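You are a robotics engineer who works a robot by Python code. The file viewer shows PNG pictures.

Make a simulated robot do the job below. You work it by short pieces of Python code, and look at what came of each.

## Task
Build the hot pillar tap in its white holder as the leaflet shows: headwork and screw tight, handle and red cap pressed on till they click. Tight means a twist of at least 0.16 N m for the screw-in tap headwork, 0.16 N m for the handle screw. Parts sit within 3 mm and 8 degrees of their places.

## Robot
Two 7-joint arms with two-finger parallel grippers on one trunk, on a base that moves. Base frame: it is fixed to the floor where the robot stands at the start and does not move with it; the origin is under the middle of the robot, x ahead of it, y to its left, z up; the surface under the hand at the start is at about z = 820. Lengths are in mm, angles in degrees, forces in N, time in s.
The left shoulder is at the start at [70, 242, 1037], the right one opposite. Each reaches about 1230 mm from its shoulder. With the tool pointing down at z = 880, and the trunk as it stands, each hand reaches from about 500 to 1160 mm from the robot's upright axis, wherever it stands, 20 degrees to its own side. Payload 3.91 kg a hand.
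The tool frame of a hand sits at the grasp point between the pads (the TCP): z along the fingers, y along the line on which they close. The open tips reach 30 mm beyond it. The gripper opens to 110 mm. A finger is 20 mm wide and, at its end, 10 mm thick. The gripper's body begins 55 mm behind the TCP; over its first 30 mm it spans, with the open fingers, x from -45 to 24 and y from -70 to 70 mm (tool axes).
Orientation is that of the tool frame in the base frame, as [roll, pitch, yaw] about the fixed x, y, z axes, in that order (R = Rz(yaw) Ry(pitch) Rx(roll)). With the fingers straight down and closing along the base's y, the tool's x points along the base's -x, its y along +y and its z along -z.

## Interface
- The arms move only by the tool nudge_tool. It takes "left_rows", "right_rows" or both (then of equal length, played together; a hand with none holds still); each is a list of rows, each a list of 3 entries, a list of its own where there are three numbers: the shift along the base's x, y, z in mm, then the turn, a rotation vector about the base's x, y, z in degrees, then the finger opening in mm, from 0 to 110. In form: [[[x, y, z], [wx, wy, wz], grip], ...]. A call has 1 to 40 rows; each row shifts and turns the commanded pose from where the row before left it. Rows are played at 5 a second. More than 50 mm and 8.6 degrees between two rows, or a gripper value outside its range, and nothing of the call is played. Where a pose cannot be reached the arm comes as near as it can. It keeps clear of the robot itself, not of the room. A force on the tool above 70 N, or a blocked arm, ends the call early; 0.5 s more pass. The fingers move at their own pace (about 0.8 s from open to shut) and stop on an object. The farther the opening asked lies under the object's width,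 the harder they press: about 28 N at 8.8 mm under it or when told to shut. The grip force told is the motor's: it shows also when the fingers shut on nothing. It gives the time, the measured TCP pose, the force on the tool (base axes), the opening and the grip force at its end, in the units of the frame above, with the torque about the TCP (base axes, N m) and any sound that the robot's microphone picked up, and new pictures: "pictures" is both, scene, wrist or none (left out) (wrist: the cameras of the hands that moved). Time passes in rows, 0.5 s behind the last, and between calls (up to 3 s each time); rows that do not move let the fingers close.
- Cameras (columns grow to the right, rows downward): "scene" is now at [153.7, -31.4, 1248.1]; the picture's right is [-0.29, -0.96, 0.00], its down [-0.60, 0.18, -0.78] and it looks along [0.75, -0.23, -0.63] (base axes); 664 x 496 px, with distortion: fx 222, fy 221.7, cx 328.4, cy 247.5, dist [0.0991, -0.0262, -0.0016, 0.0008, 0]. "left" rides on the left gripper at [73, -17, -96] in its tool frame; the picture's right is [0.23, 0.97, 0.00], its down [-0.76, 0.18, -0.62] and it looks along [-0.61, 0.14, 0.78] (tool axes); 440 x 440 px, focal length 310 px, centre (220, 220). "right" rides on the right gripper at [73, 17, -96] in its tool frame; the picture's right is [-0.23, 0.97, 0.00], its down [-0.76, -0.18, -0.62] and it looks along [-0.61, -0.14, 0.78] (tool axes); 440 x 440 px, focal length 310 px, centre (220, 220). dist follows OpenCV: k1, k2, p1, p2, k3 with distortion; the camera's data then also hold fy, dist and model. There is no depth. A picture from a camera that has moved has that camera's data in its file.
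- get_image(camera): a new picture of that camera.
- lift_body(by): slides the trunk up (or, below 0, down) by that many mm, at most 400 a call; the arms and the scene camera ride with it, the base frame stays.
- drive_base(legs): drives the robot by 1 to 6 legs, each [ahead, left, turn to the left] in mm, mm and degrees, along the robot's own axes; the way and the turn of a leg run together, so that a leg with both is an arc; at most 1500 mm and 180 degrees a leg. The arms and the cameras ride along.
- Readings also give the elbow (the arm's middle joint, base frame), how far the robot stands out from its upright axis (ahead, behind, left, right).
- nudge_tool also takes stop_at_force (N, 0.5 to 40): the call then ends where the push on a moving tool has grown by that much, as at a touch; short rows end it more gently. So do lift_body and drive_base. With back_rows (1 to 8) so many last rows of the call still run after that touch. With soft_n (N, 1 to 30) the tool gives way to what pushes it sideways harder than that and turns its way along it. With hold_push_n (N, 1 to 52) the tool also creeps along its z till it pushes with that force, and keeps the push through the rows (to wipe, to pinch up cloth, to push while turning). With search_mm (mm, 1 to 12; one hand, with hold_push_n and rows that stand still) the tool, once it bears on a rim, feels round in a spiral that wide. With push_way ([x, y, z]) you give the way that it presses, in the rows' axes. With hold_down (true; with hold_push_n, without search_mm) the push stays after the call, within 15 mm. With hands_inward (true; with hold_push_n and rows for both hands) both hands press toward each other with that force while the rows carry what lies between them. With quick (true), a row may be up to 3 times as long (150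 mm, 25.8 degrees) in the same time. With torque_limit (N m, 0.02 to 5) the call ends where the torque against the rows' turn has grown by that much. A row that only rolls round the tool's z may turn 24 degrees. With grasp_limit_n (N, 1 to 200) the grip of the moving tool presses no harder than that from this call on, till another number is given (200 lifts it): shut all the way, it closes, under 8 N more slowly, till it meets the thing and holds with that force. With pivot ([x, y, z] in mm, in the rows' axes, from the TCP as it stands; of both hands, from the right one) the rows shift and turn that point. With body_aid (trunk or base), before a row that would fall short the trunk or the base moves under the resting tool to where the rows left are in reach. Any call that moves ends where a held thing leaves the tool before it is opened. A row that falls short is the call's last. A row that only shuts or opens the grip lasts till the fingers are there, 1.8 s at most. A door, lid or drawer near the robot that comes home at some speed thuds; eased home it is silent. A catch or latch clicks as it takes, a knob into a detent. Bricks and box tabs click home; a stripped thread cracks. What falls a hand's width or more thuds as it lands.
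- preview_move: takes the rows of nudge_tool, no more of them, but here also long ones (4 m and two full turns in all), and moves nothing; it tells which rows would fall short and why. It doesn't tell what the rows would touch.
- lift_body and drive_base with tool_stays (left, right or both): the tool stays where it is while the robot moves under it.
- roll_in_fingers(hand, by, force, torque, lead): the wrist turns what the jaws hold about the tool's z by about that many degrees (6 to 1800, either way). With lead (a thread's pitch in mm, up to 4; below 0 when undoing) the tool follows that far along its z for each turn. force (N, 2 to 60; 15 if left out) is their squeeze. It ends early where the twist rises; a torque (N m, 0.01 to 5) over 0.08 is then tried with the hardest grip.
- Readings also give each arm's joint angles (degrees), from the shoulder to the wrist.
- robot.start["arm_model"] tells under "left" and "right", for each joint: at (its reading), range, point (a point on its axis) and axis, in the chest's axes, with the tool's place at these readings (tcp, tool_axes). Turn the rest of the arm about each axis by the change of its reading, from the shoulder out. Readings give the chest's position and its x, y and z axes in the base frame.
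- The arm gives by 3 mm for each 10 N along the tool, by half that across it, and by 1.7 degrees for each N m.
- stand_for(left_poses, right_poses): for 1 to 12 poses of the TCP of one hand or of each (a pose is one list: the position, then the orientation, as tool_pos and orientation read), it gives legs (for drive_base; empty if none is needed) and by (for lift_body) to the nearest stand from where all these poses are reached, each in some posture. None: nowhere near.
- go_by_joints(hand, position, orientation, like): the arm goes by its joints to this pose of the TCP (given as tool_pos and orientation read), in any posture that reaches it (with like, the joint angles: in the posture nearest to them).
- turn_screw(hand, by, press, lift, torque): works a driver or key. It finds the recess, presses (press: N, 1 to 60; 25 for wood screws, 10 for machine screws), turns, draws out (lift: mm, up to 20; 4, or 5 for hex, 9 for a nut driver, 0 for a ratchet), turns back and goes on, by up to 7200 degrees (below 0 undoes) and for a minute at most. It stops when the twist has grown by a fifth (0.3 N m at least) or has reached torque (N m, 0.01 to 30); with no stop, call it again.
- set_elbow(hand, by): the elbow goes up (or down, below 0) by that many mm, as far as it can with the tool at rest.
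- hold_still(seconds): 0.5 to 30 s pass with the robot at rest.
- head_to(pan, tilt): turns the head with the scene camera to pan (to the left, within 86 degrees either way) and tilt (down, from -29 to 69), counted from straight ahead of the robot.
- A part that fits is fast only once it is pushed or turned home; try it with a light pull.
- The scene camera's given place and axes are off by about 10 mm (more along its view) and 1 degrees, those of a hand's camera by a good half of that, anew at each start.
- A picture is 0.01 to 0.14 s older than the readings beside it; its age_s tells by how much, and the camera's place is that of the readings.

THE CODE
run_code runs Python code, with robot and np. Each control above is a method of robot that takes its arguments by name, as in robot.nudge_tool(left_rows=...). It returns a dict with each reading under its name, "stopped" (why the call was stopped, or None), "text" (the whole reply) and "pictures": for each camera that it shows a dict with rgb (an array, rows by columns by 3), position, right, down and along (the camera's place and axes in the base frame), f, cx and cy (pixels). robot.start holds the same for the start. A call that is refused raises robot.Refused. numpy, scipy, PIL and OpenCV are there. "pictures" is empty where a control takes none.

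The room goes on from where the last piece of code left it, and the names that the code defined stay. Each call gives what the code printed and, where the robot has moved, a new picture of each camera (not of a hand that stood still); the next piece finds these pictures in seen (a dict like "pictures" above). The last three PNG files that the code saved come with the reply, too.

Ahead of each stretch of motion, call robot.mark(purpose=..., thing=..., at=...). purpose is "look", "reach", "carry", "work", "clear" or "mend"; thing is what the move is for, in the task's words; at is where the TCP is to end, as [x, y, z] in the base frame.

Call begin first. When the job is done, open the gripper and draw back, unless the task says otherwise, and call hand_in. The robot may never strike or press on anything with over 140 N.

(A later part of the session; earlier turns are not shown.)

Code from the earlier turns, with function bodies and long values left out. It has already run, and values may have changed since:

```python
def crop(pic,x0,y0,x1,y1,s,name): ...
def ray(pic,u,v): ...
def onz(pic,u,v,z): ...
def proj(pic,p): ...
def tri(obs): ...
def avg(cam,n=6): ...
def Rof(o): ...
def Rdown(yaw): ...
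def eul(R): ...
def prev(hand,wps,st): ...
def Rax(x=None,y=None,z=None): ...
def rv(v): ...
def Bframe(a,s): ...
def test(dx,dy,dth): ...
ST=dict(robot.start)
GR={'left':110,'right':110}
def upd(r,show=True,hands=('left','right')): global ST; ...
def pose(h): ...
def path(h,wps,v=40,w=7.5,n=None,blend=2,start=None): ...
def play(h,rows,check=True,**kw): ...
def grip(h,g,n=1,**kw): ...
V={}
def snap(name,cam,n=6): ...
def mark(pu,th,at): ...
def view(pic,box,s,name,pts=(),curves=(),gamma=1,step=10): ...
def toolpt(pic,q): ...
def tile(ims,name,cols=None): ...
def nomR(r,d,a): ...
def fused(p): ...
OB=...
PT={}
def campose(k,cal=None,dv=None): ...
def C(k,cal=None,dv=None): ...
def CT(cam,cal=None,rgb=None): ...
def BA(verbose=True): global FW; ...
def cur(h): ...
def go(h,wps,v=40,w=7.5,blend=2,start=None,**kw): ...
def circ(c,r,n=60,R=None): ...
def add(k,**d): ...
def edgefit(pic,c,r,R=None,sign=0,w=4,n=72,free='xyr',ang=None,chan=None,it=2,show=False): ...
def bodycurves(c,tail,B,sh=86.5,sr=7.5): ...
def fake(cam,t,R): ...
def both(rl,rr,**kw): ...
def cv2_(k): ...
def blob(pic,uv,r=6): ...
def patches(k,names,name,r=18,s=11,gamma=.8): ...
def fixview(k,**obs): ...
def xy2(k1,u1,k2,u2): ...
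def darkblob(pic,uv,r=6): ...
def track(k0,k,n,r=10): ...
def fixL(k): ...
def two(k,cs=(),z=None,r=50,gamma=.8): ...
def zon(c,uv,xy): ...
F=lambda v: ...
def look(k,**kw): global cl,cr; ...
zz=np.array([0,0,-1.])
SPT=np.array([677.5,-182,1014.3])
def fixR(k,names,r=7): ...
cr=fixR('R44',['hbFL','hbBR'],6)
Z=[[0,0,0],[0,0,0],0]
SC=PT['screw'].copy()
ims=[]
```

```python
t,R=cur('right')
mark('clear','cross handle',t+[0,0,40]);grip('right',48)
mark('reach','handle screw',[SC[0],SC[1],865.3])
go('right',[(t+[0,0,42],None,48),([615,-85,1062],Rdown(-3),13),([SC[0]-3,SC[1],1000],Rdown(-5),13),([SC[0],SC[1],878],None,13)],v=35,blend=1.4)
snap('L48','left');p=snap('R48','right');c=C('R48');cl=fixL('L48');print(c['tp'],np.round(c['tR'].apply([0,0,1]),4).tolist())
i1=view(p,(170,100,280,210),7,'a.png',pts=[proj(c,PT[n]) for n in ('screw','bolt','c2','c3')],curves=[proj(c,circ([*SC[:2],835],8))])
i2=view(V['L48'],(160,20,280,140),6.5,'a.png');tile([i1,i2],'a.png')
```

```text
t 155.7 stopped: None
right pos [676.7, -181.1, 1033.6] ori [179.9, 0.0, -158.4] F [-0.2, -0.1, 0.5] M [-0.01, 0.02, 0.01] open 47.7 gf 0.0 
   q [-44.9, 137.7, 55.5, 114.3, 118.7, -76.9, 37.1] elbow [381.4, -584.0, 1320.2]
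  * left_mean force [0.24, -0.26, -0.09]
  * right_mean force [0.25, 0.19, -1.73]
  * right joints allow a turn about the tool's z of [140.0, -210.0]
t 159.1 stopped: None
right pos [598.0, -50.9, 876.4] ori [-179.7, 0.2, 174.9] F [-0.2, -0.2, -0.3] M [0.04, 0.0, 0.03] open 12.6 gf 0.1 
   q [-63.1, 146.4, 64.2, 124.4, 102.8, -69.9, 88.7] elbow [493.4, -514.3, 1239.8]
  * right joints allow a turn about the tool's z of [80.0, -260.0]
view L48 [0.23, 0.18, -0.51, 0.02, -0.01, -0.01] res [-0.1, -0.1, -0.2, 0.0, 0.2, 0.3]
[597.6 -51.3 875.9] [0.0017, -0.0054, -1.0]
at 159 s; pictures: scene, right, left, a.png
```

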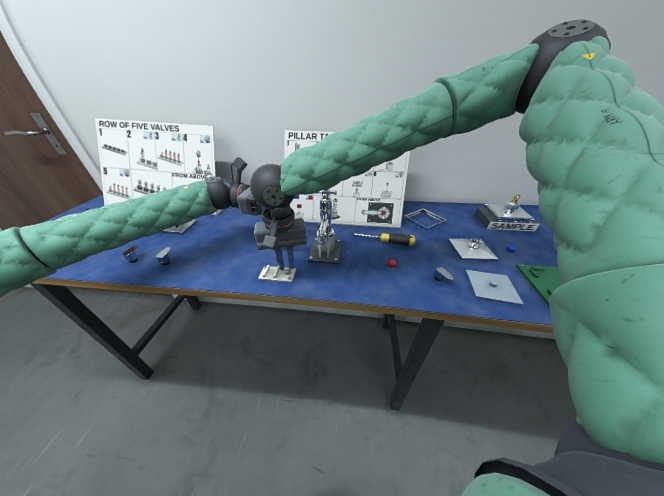

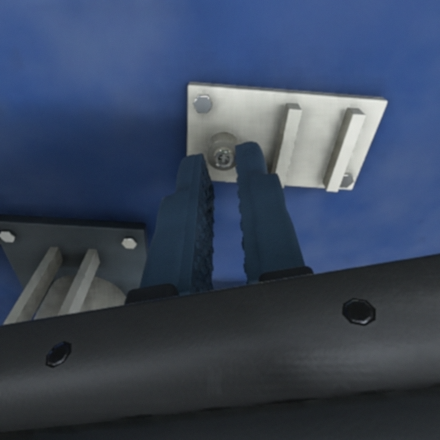

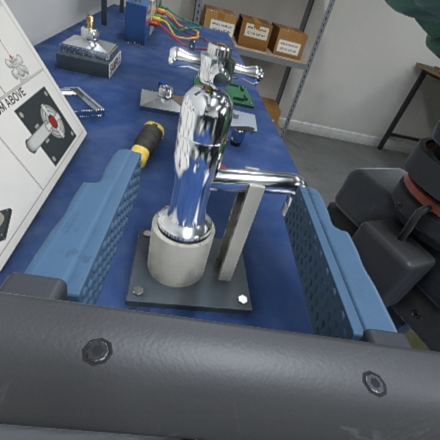

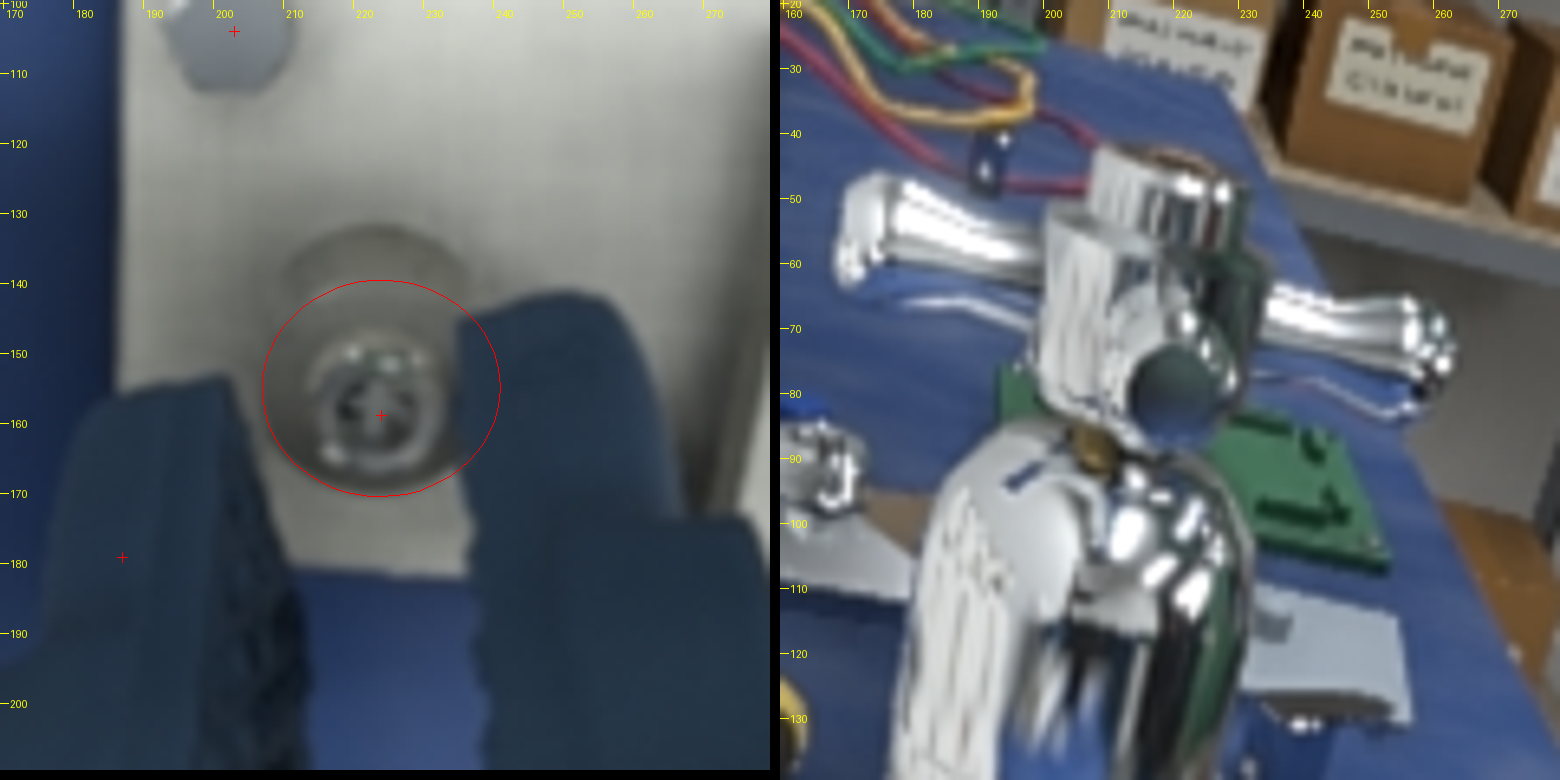

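```python
q=onz(c,223.3,158.4,SC[2]);e=c['tR'].inv().apply(q-c['tp']);print(e)
d=c['tR'].apply([e[0],e[1],0])
r=play('right',[[F([d[0],d[1],-3]),[0,0,0],13],[[0,0,-3],[0,0,0],13],[[0,0,-2],[0,0,0],13]]+[[[0,0,-1],[0,0,0],13]]*5,stop_at_force=2.5)
p=snap('R49','right');c=C('R49');print(c['tp'],np.round(c['tR'].apply([0,0,1]),4).tolist())
view(p,(170,100,280,210),8,'a.png',gamma=.7,pts=[proj(c,PT[n]) for n in ('screw','bolt')],curves=[proj(c,circ([*SC[:2],835],8)),proj(CT('right'),circ([0,0,28.5],4.1))])
```

```text
[ 0.7  0.2 37.6]
t 161.0 stopped: None
right pos [596.5, -52.2, 864.7] ori [-179.7, 0.2, 174.9] F [-0.4, 0.6, -0.8] M [0.05, 0.04, -0.01] open 12.7 gf 0.0 
   q [-63.6, 146.6, 63.4, 124.7, 101.8, -69.1, 89.1] elbow [499.5, -508.8, 1237.5]
  * right joints allow a turn about the tool's z of [80.0, -260.0]
[596.7 -52.  865.1] [0.0021, -0.0052, -1.0]
at 161 s; pictures: scene, right, a.png
```

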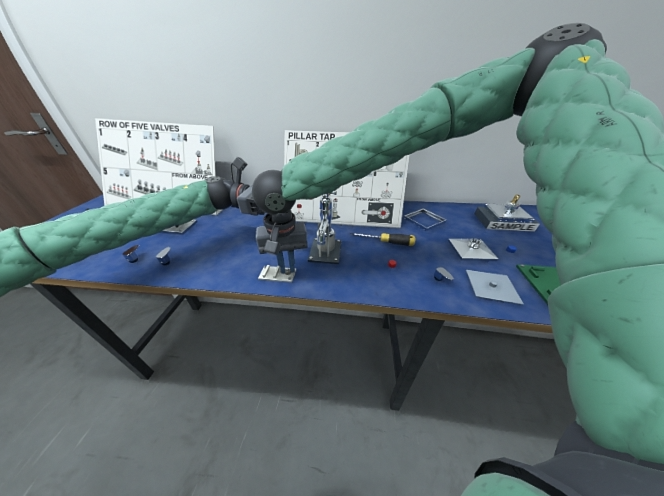

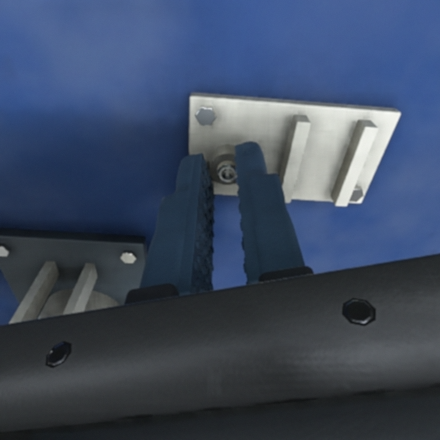

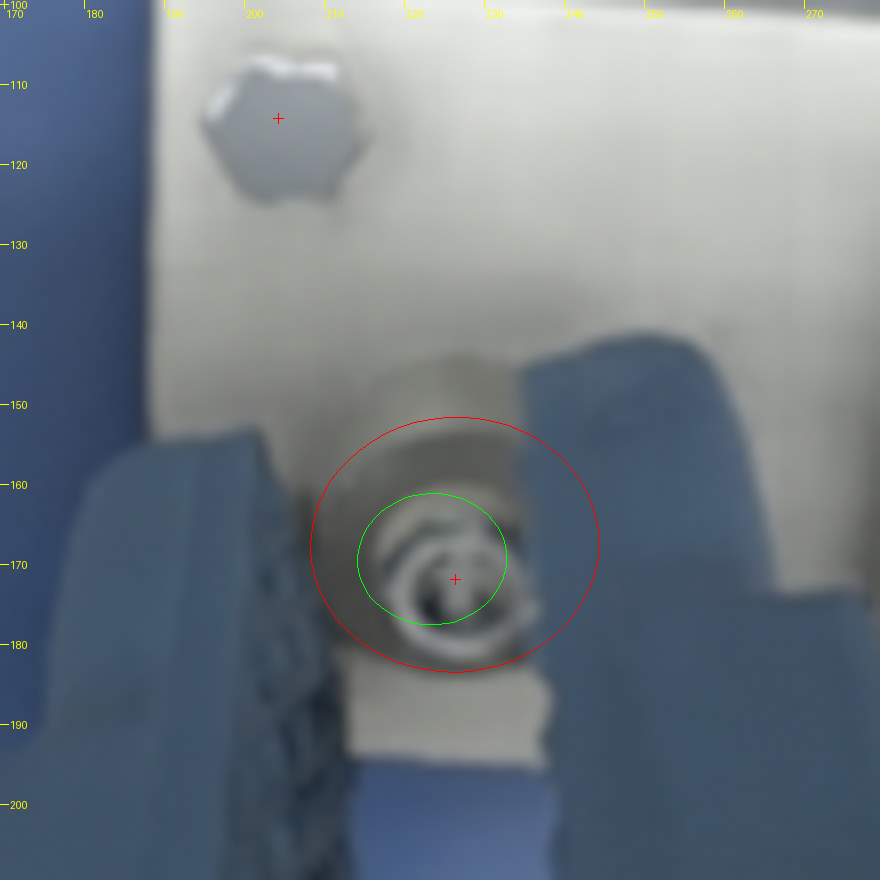

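```python
c=fixview('R49',bolt=(205,116.5),screw=(226.8,173.6),hbFL=tuple(blob(c,blob(c,proj(c,PT['hbFL']),8),8)))
e=c['tR'].inv().apply(onz(c,226.8,173.6,SC[2])-c['tp']);print(e,c['tp'])
d=c['tR'].apply([e[0],e[1],0])*.85
r=play('right',[[F([d[0],d[1],0]),[0,0,0],13]]+[[[0,0,-.5],[0,0,0],13]]*3+[[[0,0,0],[0,0,0],13]]*2,stop_at_force=2.5)
p=snap('R50','right');c=C('R50');print(c['tp'],np.round(c['tR'].apply([0,0,1]),4).tolist())
view(p,(170,100,280,210),8,'a.png',gamma=.7,pts=[proj(c,PT[n]) for n in ('screw','bolt')],curves=[proj(c,circ([*SC[:2],835],8)),proj(CT('right'),circ([0,0,26.8],3.3))])
```

```text
view R49 [-0.83, 0.15, 0.12, -0.02, -0.01, 0.05] res [-0.3, -0.3, -0.0, -0.1, 0.4, 0.5]
[-1.4  1.1 26.9] [595.8 -51.8 865.2]
t 162.2 stopped: stopped in row 4 (right hand): the force on the tool changed by as much as was asked; the commanded pose now lies on the row's line, as far along as the tool got
right pos [596.6, -52.1, 865.6] ori [-179.7, 0.2, 174.9] F [0.5, -0.8, 1.1] M [-0.02, 0.01, 0.04] open 12.5 gf 0.1 
   q [-64.1, 146.4, 63.9, 124.5, 101.6, -69.5, 89.1] elbow [498.3, -514.3, 1231.4]
  * right joints allow a turn about the tool's z of [80.0, -260.0]
  * stopped in row 4 (right hand) the force on the tool changed by as much as was asked; the commanded pose now lies on the row's line, as far along as the tool got
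[597.9 -52.2 865.1] [0.0023, -0.0048, -1.0]
at 162 s; pictures: scene, a.png
```

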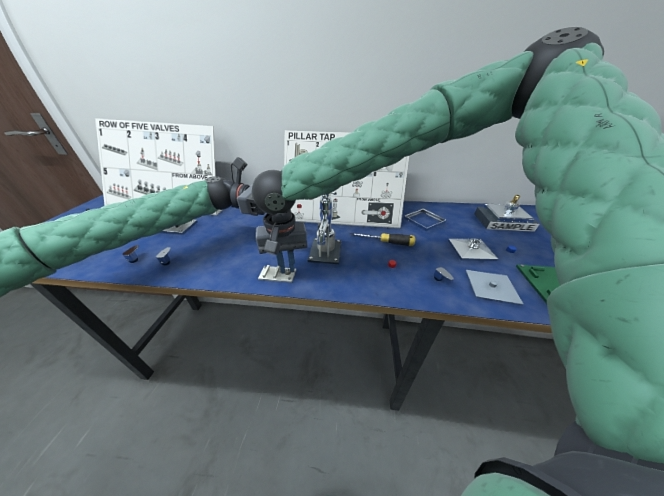

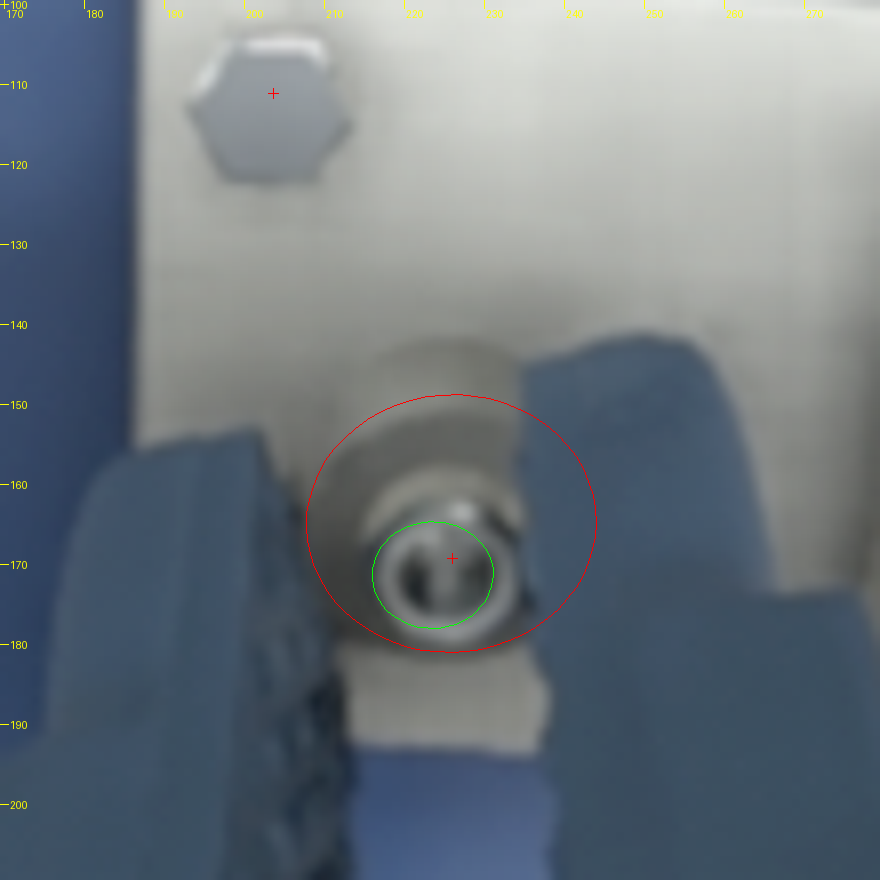

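```python
r=play('right',[[[0,.5,.3],[0,0,0],13],[[0,0,0],[0,0,0],0]],grasp_limit_n=14)
p=snap('R51','right');print(fused(p)[0])
i1=view(p,(190,130,260,200),10,'a.png',gamma=.7,curves=[proj(CT('right'),circ([0,0,26.8],3.3))])
if 6<ST['right_opening']<9.5:
    mark('carry','handle screw',[SPT[0],SPT[1],1052])
    play('right',[[[0,0,z],[0,0,0],0] for z in (3,5,7,10,10)])
    p=snap('R52','right');print(fused(p)[0])
    i2=view(p,(190,130,260,200),10,'a.png',gamma=.7,curves=[proj(CT('right'),circ([0,0,26.8],3.3))]);tile([i1,i2],'a.png')
```

```text
t 163.1 stopped: None
right pos [597.7, -49.3, 865.1] ori [-179.6, -0.1, 175.0] F [-0.2, -0.8, 0.3] M [-0.01, -0.02, 0.0] open 8.3 gf 18.2 
   q [-64.1, 146.7, 63.9, 124.3, 101.8, -69.6, 89.1] elbow [499.0, -513.2, 1230.1]
  * right joints allow a turn about the tool's z of [80.0, -260.0]
[597.6 -49.8 865.5]
t 164.5 stopped: None
right pos [596.2, -49.9, 898.2] ori [-179.8, -0.1, 174.9] F [-0.9, -0.1, 0.8] M [0.0, 0.03, 0.03] open 8.3 gf 17.7 
   q [-62.0, 146.1, 65.7, 124.1, 105.0, -71.5, 87.9] elbow [486.9, -515.5, 1247.5]
  * right joints allow a turn about the tool's z of [80.0, -260.0]
[597.  -50.5 898.2]
at 164 s; pictures: scene, right, a.png
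```

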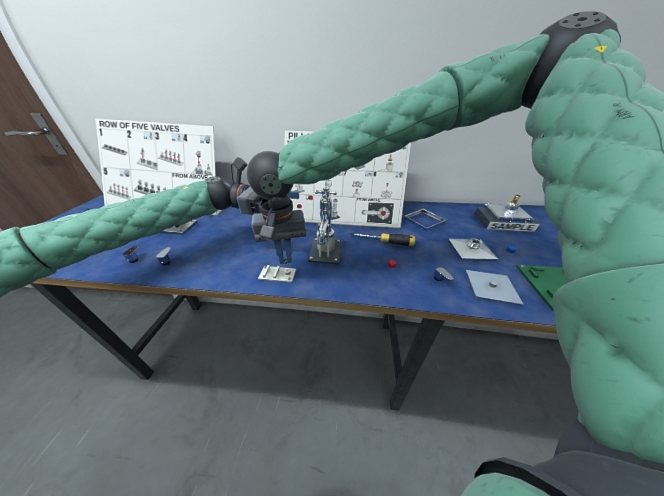

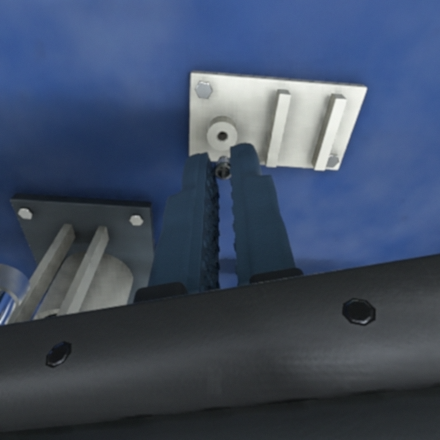

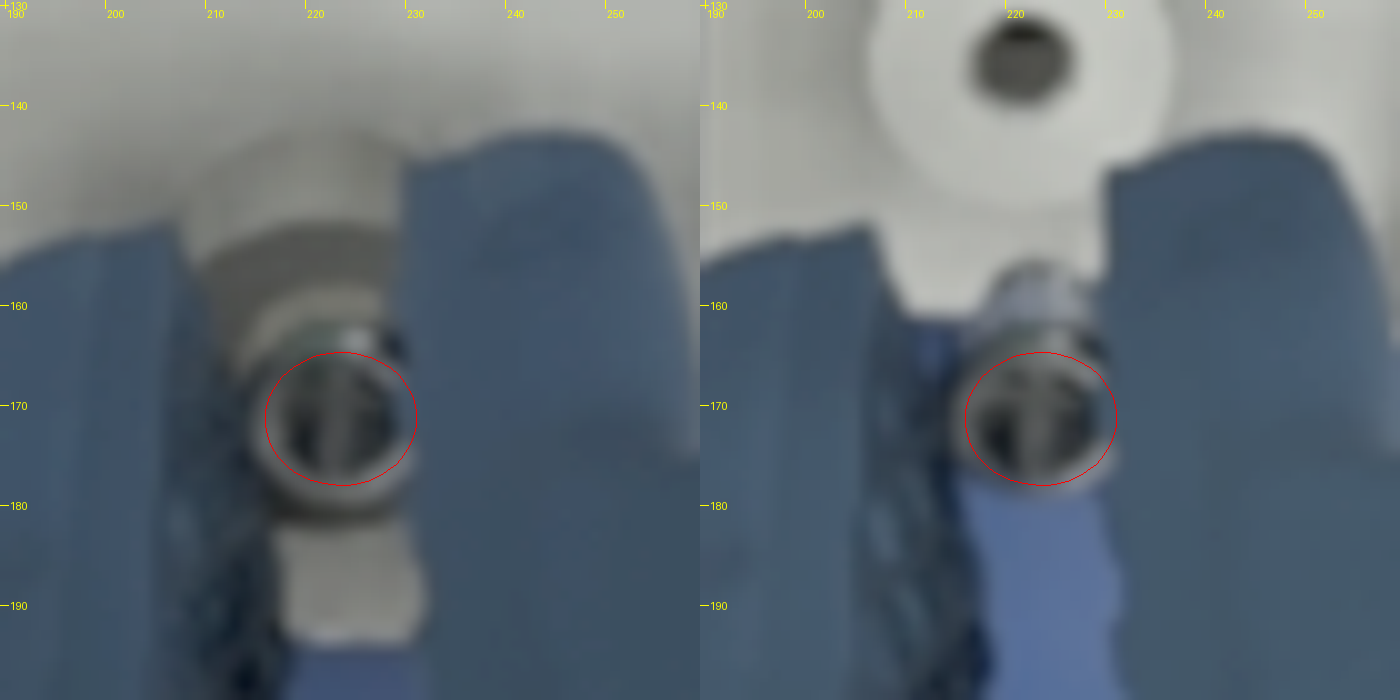

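```python
HT=np.array([677.3,-182,1017.2])
t,R=cur('right')
go('right',[(t+[-2,-3,100],None,None),([620,-100,1085],Rdown(60),None),([HT[0],HT[1],1078],Rdown(170),None),([HT[0],HT[1],1061],None,None)],blend=2.2,w=8.2)
look('53',z=1020,r=35)
```

```text
t 170.7 stopped: None
right pos [678.4, -182.0, 1062.3] ori [179.9, 0.1, -10.0] F [1.2, 0.2, -0.3] M [-0.01, 0.0, -0.01] open 8.3 gf 18.4 
   q [-52.0, 134.6, 68.0, 112.7, 115.9, -86.1, -108.6] elbow [397.6, -602.5, 1276.3]
  * right joints allow a turn about the tool's z of [290.0, -60.0]
view L53 [0.37, -0.08, -0.26, 0.0, -0.01, 0.01] res [0.0, 0.1, -0.2, -0.1, -0.0, 0.1]
right tcp [ 678.4 -182.4 1062.7] [-0.0028, -0.0006, -1.0]
at 171 s; pictures: scene, right, left, a.png
```

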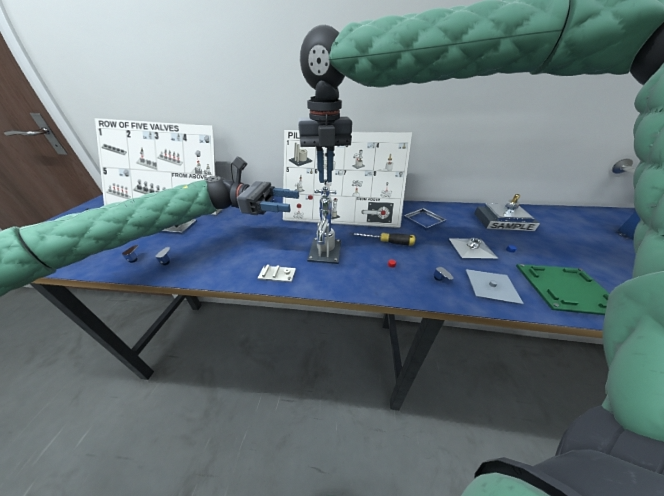

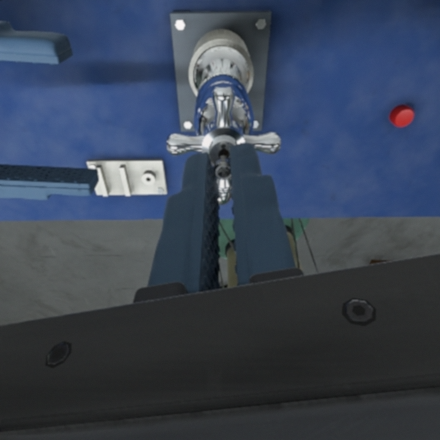

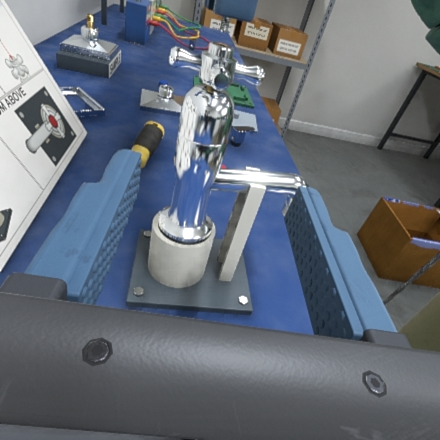

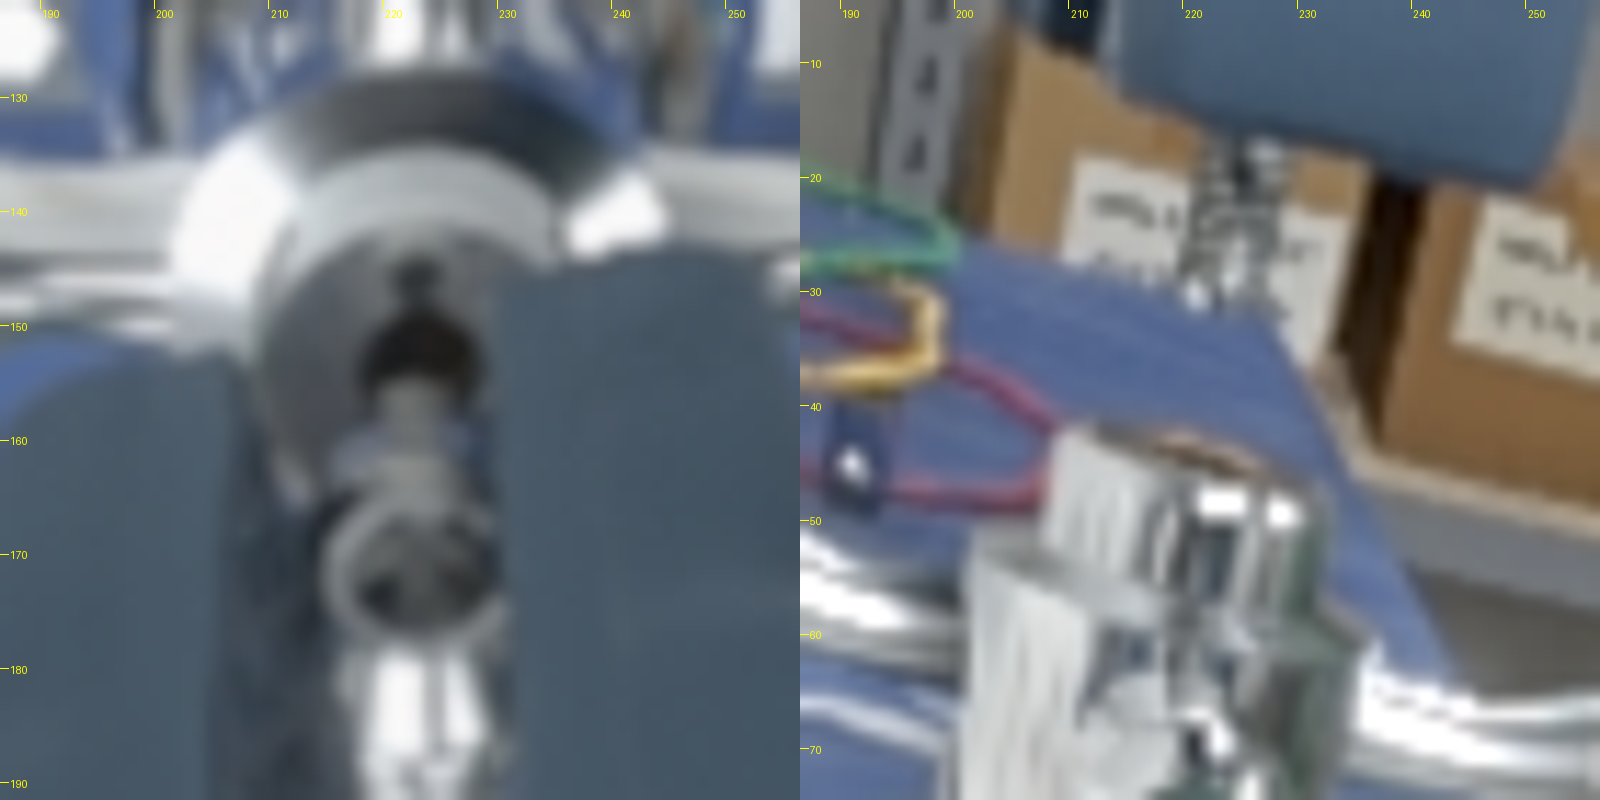

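```python
h=xy2('L53',(221,44.5),'R53',(223.2,153.5));s_=xy2('L53',(223.4,30.5),'R53',(222.9,159.5));s2=xy2('L53',(225.7,18),'R53',(222.9,165));print(h,s_,s2)
d=h[:3]-s_[:3];print(d)
play('right',[[F([d[0],d[1],-2.5]),[0,0,0],0],[[0,0,-2.5],[0,0,0],0],Z])
look('54',z=1020,r=35)
```

```text
[ 677.3 -182.1 1017.8 1016.7] [ 677.7 -182.  1025.  1023.3] [ 677.8 -182.  1031.  1028.9]
[-0.3 -0.1 -7.2]
t 171.6 stopped: None
right pos [677.9, -181.9, 1058.2] ori [179.9, 0.1, -10.0] F [-0.1, 0.0, -0.8] M [0.0, -0.01, 0.0] open 8.3 gf 17.9 
   q [-52.2, 134.6, 67.7, 113.0, 115.6, -85.7, -108.5] elbow [398.6, -604.1, 1273.3]
  * right joints allow a turn about the tool's z of [290.0, -60.0]
view L54 [0.41, -0.0, -0.17, 0.0, -0.02, 0.01] res [-0.1, -0.0, -0.0, 0.0, -0.0, 0.1]
right tcp [ 677.9 -182.7 1058.3] [-0.0025, -0.0007, -1.0]
at 172 s; pictures: scene, right, a.png
```

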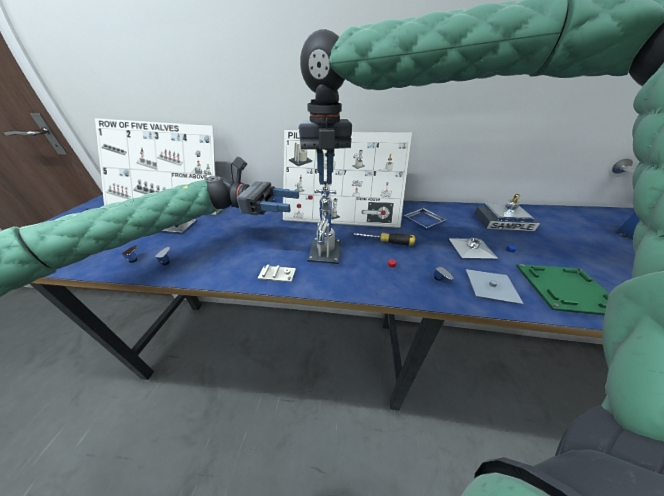

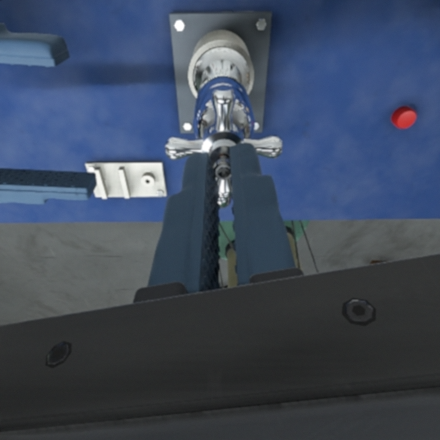

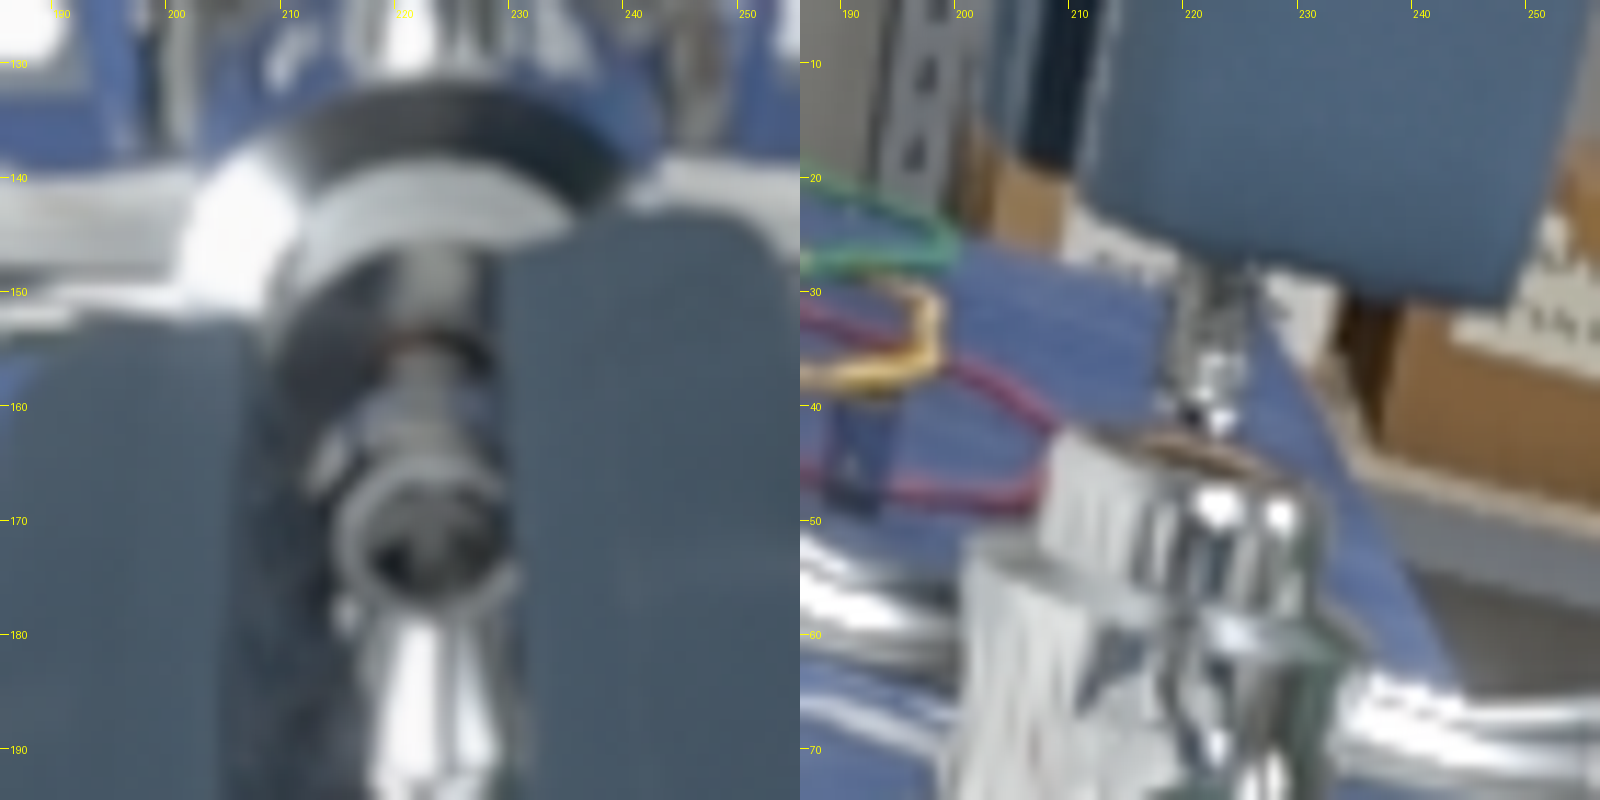

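```python
r=play('right',[[[-.3,-.1,-.8],[0,0,0],0]]+[[[0,0,-1],[0,0,0],0]]*9,stop_at_force=2.5)
look('55',z=1020,r=35)
```

```text
t 173.5 stopped: stopped in row 7 (right hand): the force on the tool changed by as much as was asked; the commanded pose now lies on the row's line, as far along as the tool got
right pos [677.0, -182.8, 1052.6] ori [179.9, 0.2, -10.0] F [-0.7, 0.3, -1.8] M [0.02, 0.01, 0.01] open 8.3 gf 17.6 
   q [-52.5, 134.5, 67.4, 113.2, 115.3, -85.3, -108.5] elbow [398.6, -603.3, 1275.9]
  * right joints allow a turn about the tool's z of [290.0, -60.0]
  * stopped in row 7 (right hand) the force on the tool changed by as much as was asked; the commanded pose now lies on the row's line, as far along as the tool got
view L55 [0.28, -0.07, -0.17, 0.0, -0.01, 0.0] res [-0.0, -0.1, -0.1, 0.1, 0.0, 0.1]
right tcp [ 677.8 -183.  1052.5] [-0.0049, 0.0003, -1.0]
at 174 s; pictures: scene, right, a.png
```

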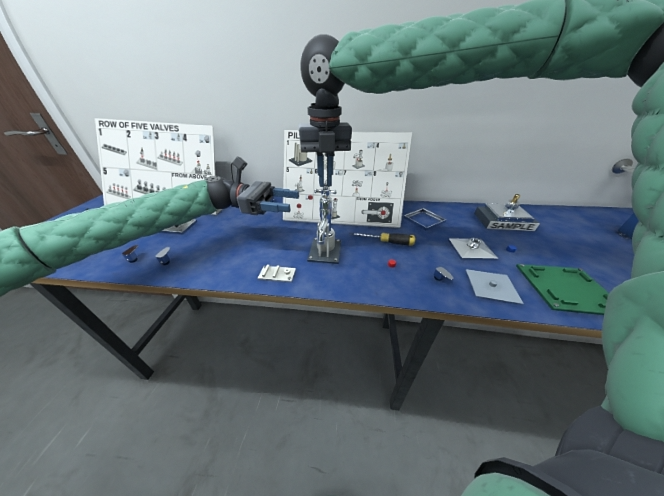

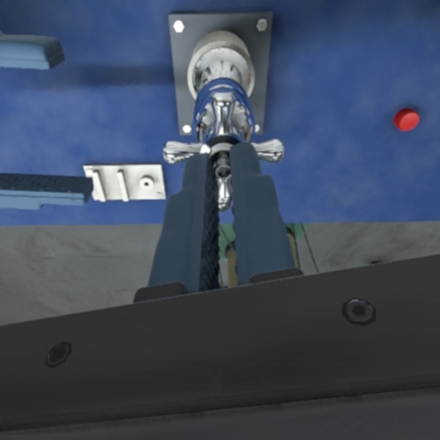

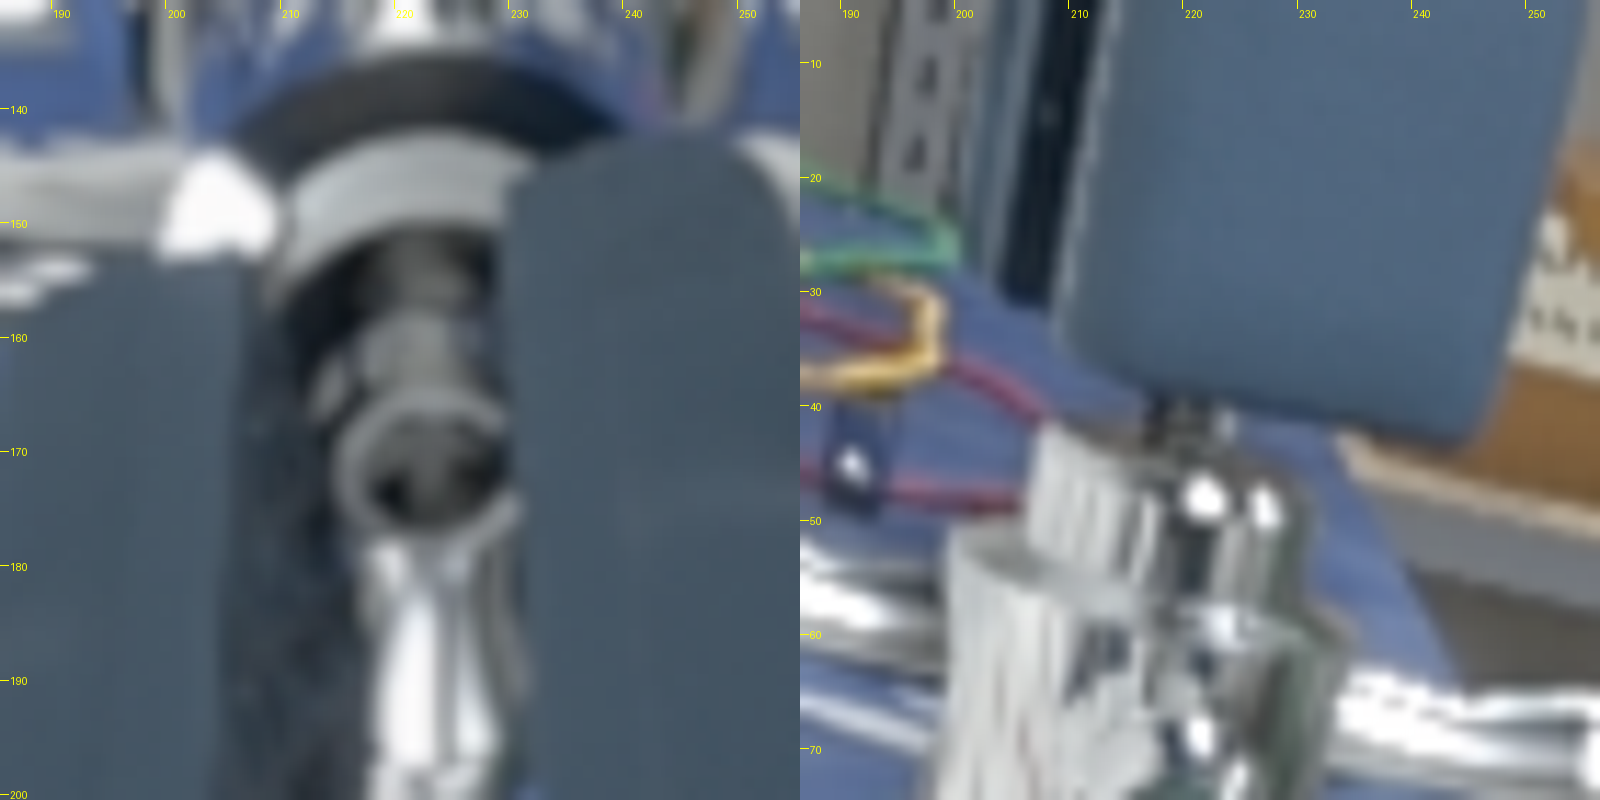

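```python
mark('work','handle screw',[HT[0],HT[1],1048.5])
r=play('right',[[[-.3,.15,-1.2],[0,0,0],0]]+[[[0,0,-.035],F(zz*18),0]]*15+[Z,Z],torque_limit=.15)
look('56',z=1020,r=35)
```

```text
t 177.3 stopped: None
right pos [677.8, -182.5, 1051.2] ori [-179.7, 0.0, 80.0] F [0.3, 1.2, 2.5] M [0.01, 0.05, -0.03] open 8.3 gf 18.7 
   q [-37.7, 141.6, 47.6, 113.3, 124.8, -73.0, 154.4] elbow [360.9, -555.9, 1374.2]
  * left_mean force [0.23, -0.46, 0.39]
  * right_mean force [-0.12, -0.32, 1.7]
  * right joints allow a turn about the tool's z of [20.0, -330.0]
view L56 [0.57, 0.15, -0.39, 0.01, -0.02, 0.01] res [-0.0, 0.1, -0.2, 0.1, -0.0, -0.0]
right tcp [ 678.5 -183.3 1052. ] [-0.0041, -0.0006, -1.0]
at 177 s; pictures: scene, right, a.png
```

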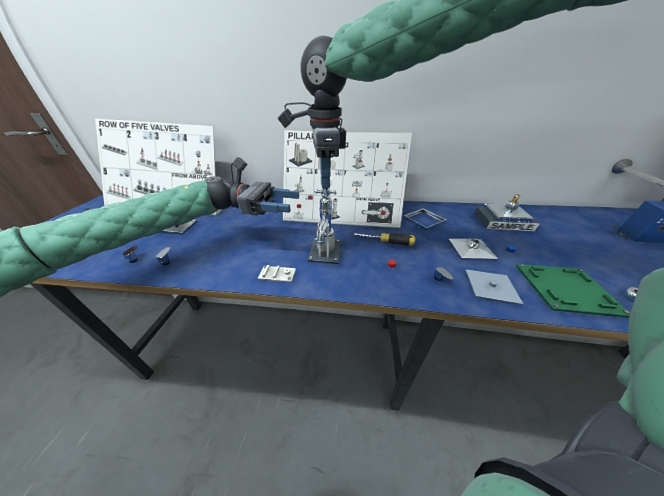

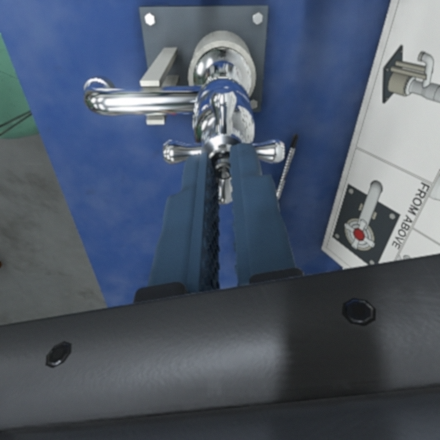

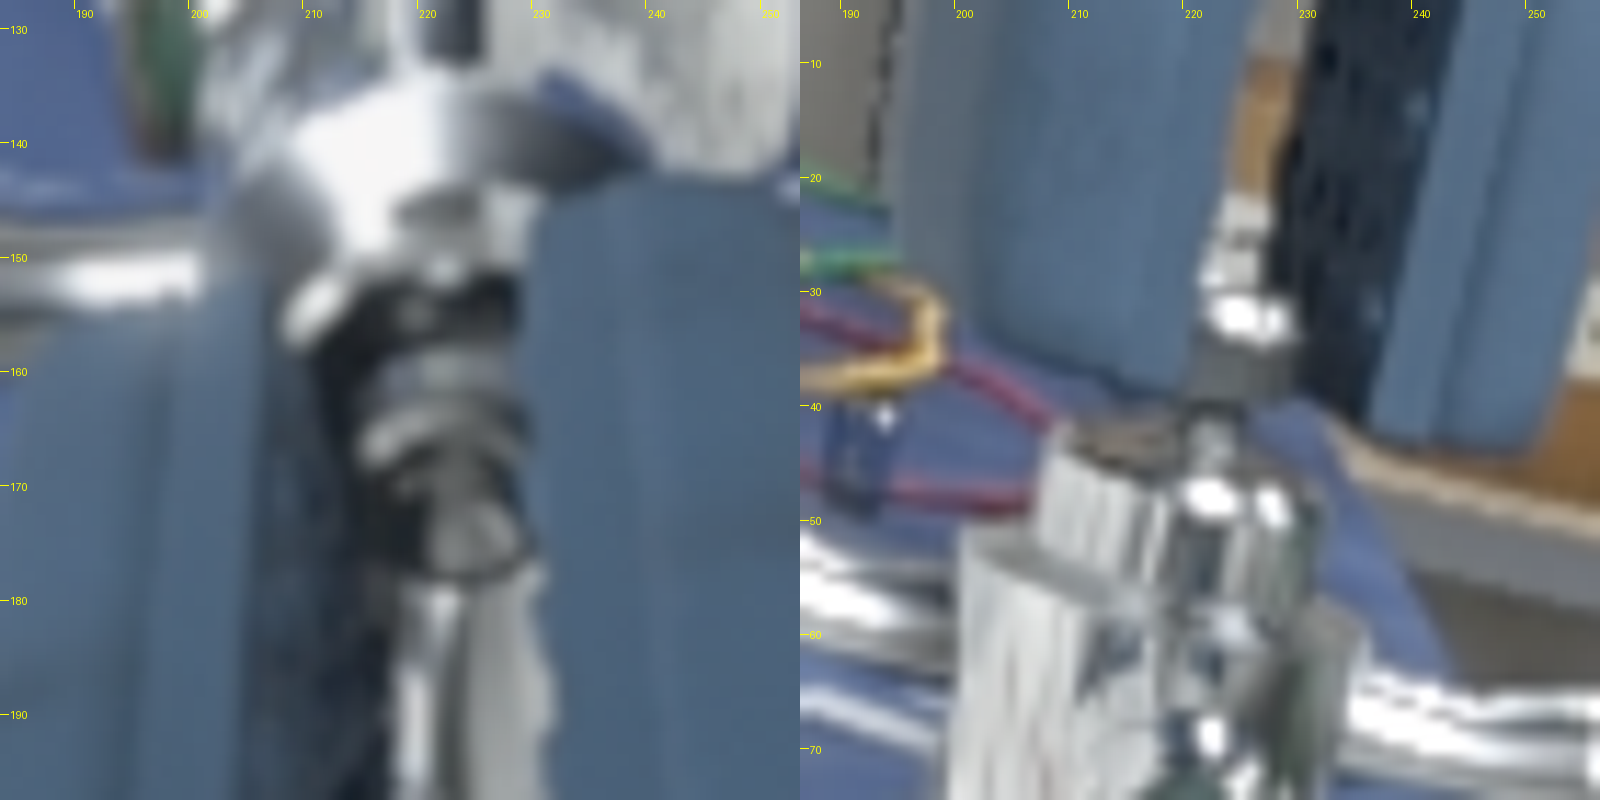

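```python
play('right',[[[0,0,1.0],[0,0,0],0]],check=False)
r=robot.roll_in_fingers(hand='right',by=1080,force=14,torque=.2,lead=.65);upd(r,hands=('right',));GR['right']=r['right_opening']
look('57',z=1020,r=35)
```

```text
t 177.8 stopped: None
right pos [678.2, -182.0, 1051.2] ori [-179.6, 0.1, 80.0] F [-1.2, -0.5, -0.8] M [-0.03, 0.0, 0.0] open 8.3 gf 18.5 
   q [-37.7, 141.7, 47.7, 113.2, 124.8, -73.0, 154.4] elbow [360.1, -556.3, 1372.3]
  * right joints allow a turn about the tool's z of [20.0, -330.0]
t 222.2 stopped: None
right pos [679.3, -179.4, 1052.2] ori [179.9, 0.2, 78.8] F [-0.3, 0.7, -0.8] M [0.0, -0.03, 0.03] open 15.2 gf 0.0 
   q [-32.8, 146.2, 40.3, 113.2, 129.5, -67.7, 151.8] elbow [342.8, -524.4, 1415.8]
  * left_mean force [-0.3, -0.11, 0.12]
  * right_mean force [-0.2, -0.26, -0.95]
  * fingers rolled 1080.0
  * strokes 7
view L57 [0.55, -0.03, -0.3, 0.0, -0.02, 0.0] res [-0.2, -0.0, -0.1, 0.1, 0.1, 0.1]
right tcp [ 679.8 -180.6 1051.2] [0.0008, -0.0052, -1.0]
at 222 s; pictures: scene, right, a.png
```

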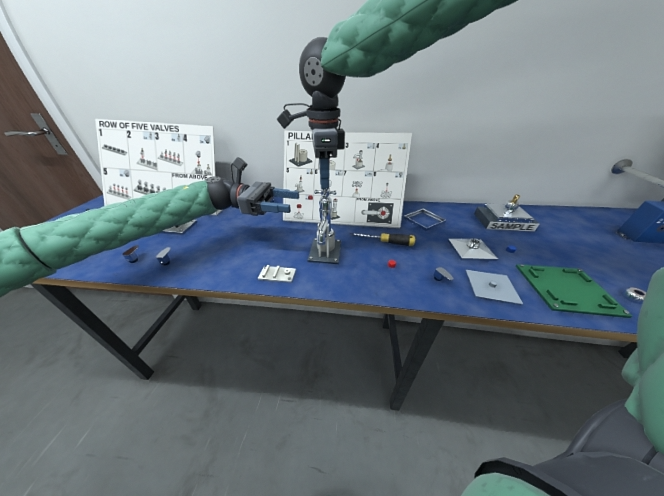

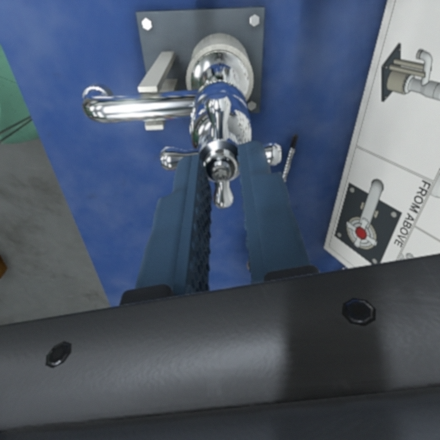

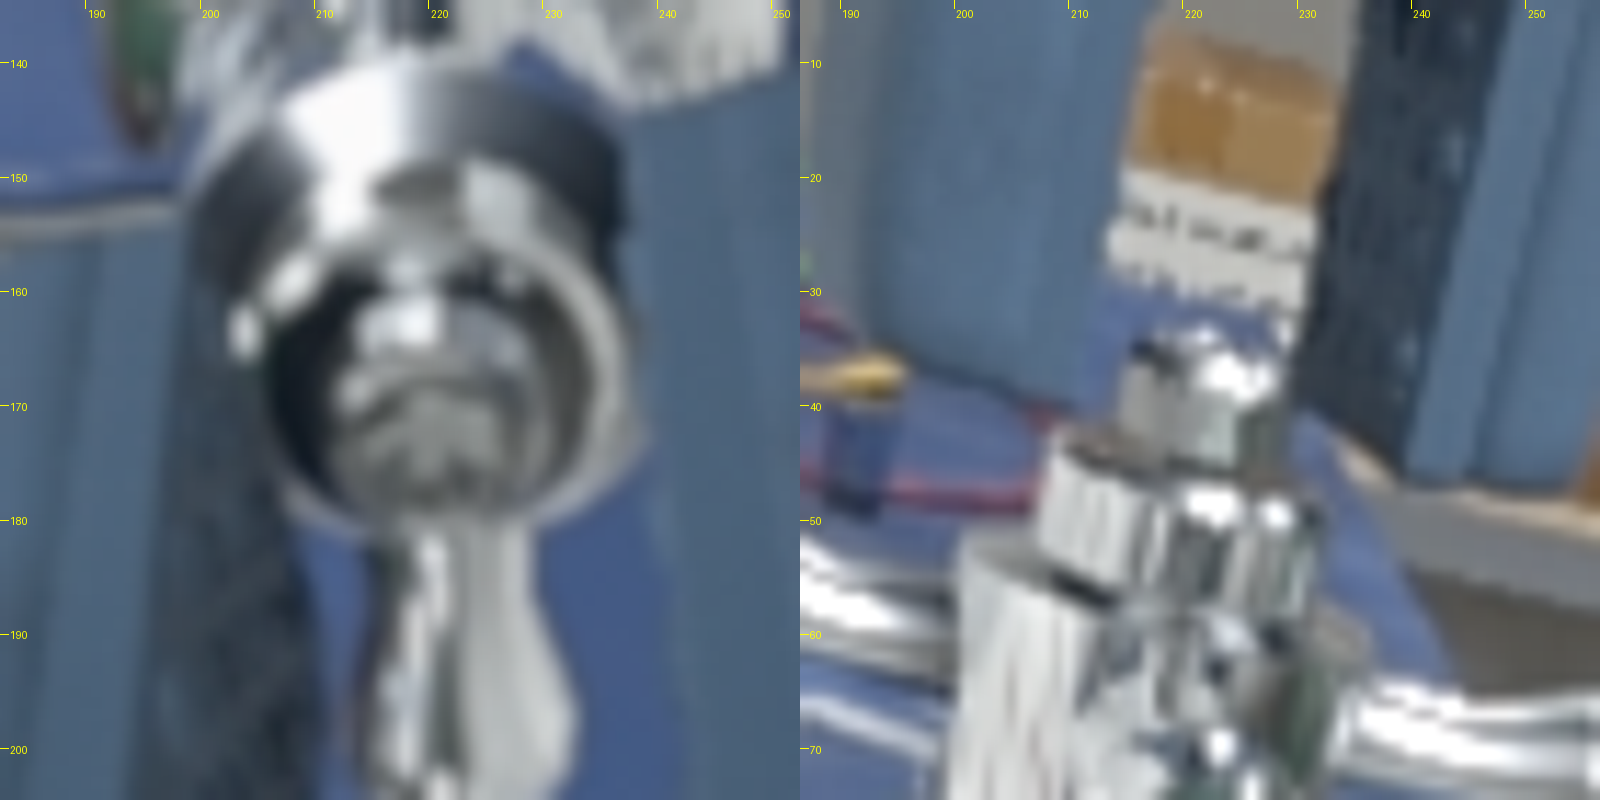

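```python
q=onz(cr,220.3,173,1022.6);e=q-toolpt(cr,[0,0,cr['tp'][2]-1022.6]);print(q,e)
play('right',[[F([e[0]*.6,e[1]*.6,-.6]),[0,0,0],GR['right']]],check=False)
r=robot.roll_in_fingers(hand='right',by=900,force=14,torque=.21,lead=.7);upd(r,hands=('right',));GR['right']=r['right_opening']
look('58',z=1020,r=35)
```

```text
[ 677.8 -181.8 1022.6] [-2. -1. -0.]
t 222.8 stopped: None
right pos [678.3, -181.7, 1050.1] ori [180.0, 0.2, 78.8] F [-0.1, 0.4, 0.3] M [0.02, -0.03, 0.01] open 15.2 gf 0.1 
   q [-33.7, 145.2, 41.6, 113.4, 128.4, -68.7, 152.7] elbow [345.1, -529.2, 1406.4]
  * right joints allow a turn about the tool's z of [20.0, -330.0]
t 253.1 stopped: it turns too hard, or the strokes slip, at about 0.08 N m
right pos [678.7, -179.9, 1048.8] ori [-178.8, -0.2, 142.7] F [0.4, 0.3, 0.0] M [0.02, 0.04, -0.04] open 15.8 gf 0.0 
   q [-33.3, 146.1, 40.7, 113.0, 129.5, -68.8, 88.1] elbow [346.0, -520.9, 1412.3]
  * left_mean force [0.23, -0.11, -0.02]
  * right_mean force [0.24, -0.01, 0.2]
  * fingers rolled 437.0
  * strokes 5
view L58 [0.27, 0.14, -0.26, 0.01, -0.01, -0.0] res [-0.1, 0.1, -0.1, 0.0, 0.2, -0.1]
right tcp [ 679.1 -181.2 1048.4] [-0.0144, -0.0141, -0.9998]
at 253 s; pictures: scene, right, a.png
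```

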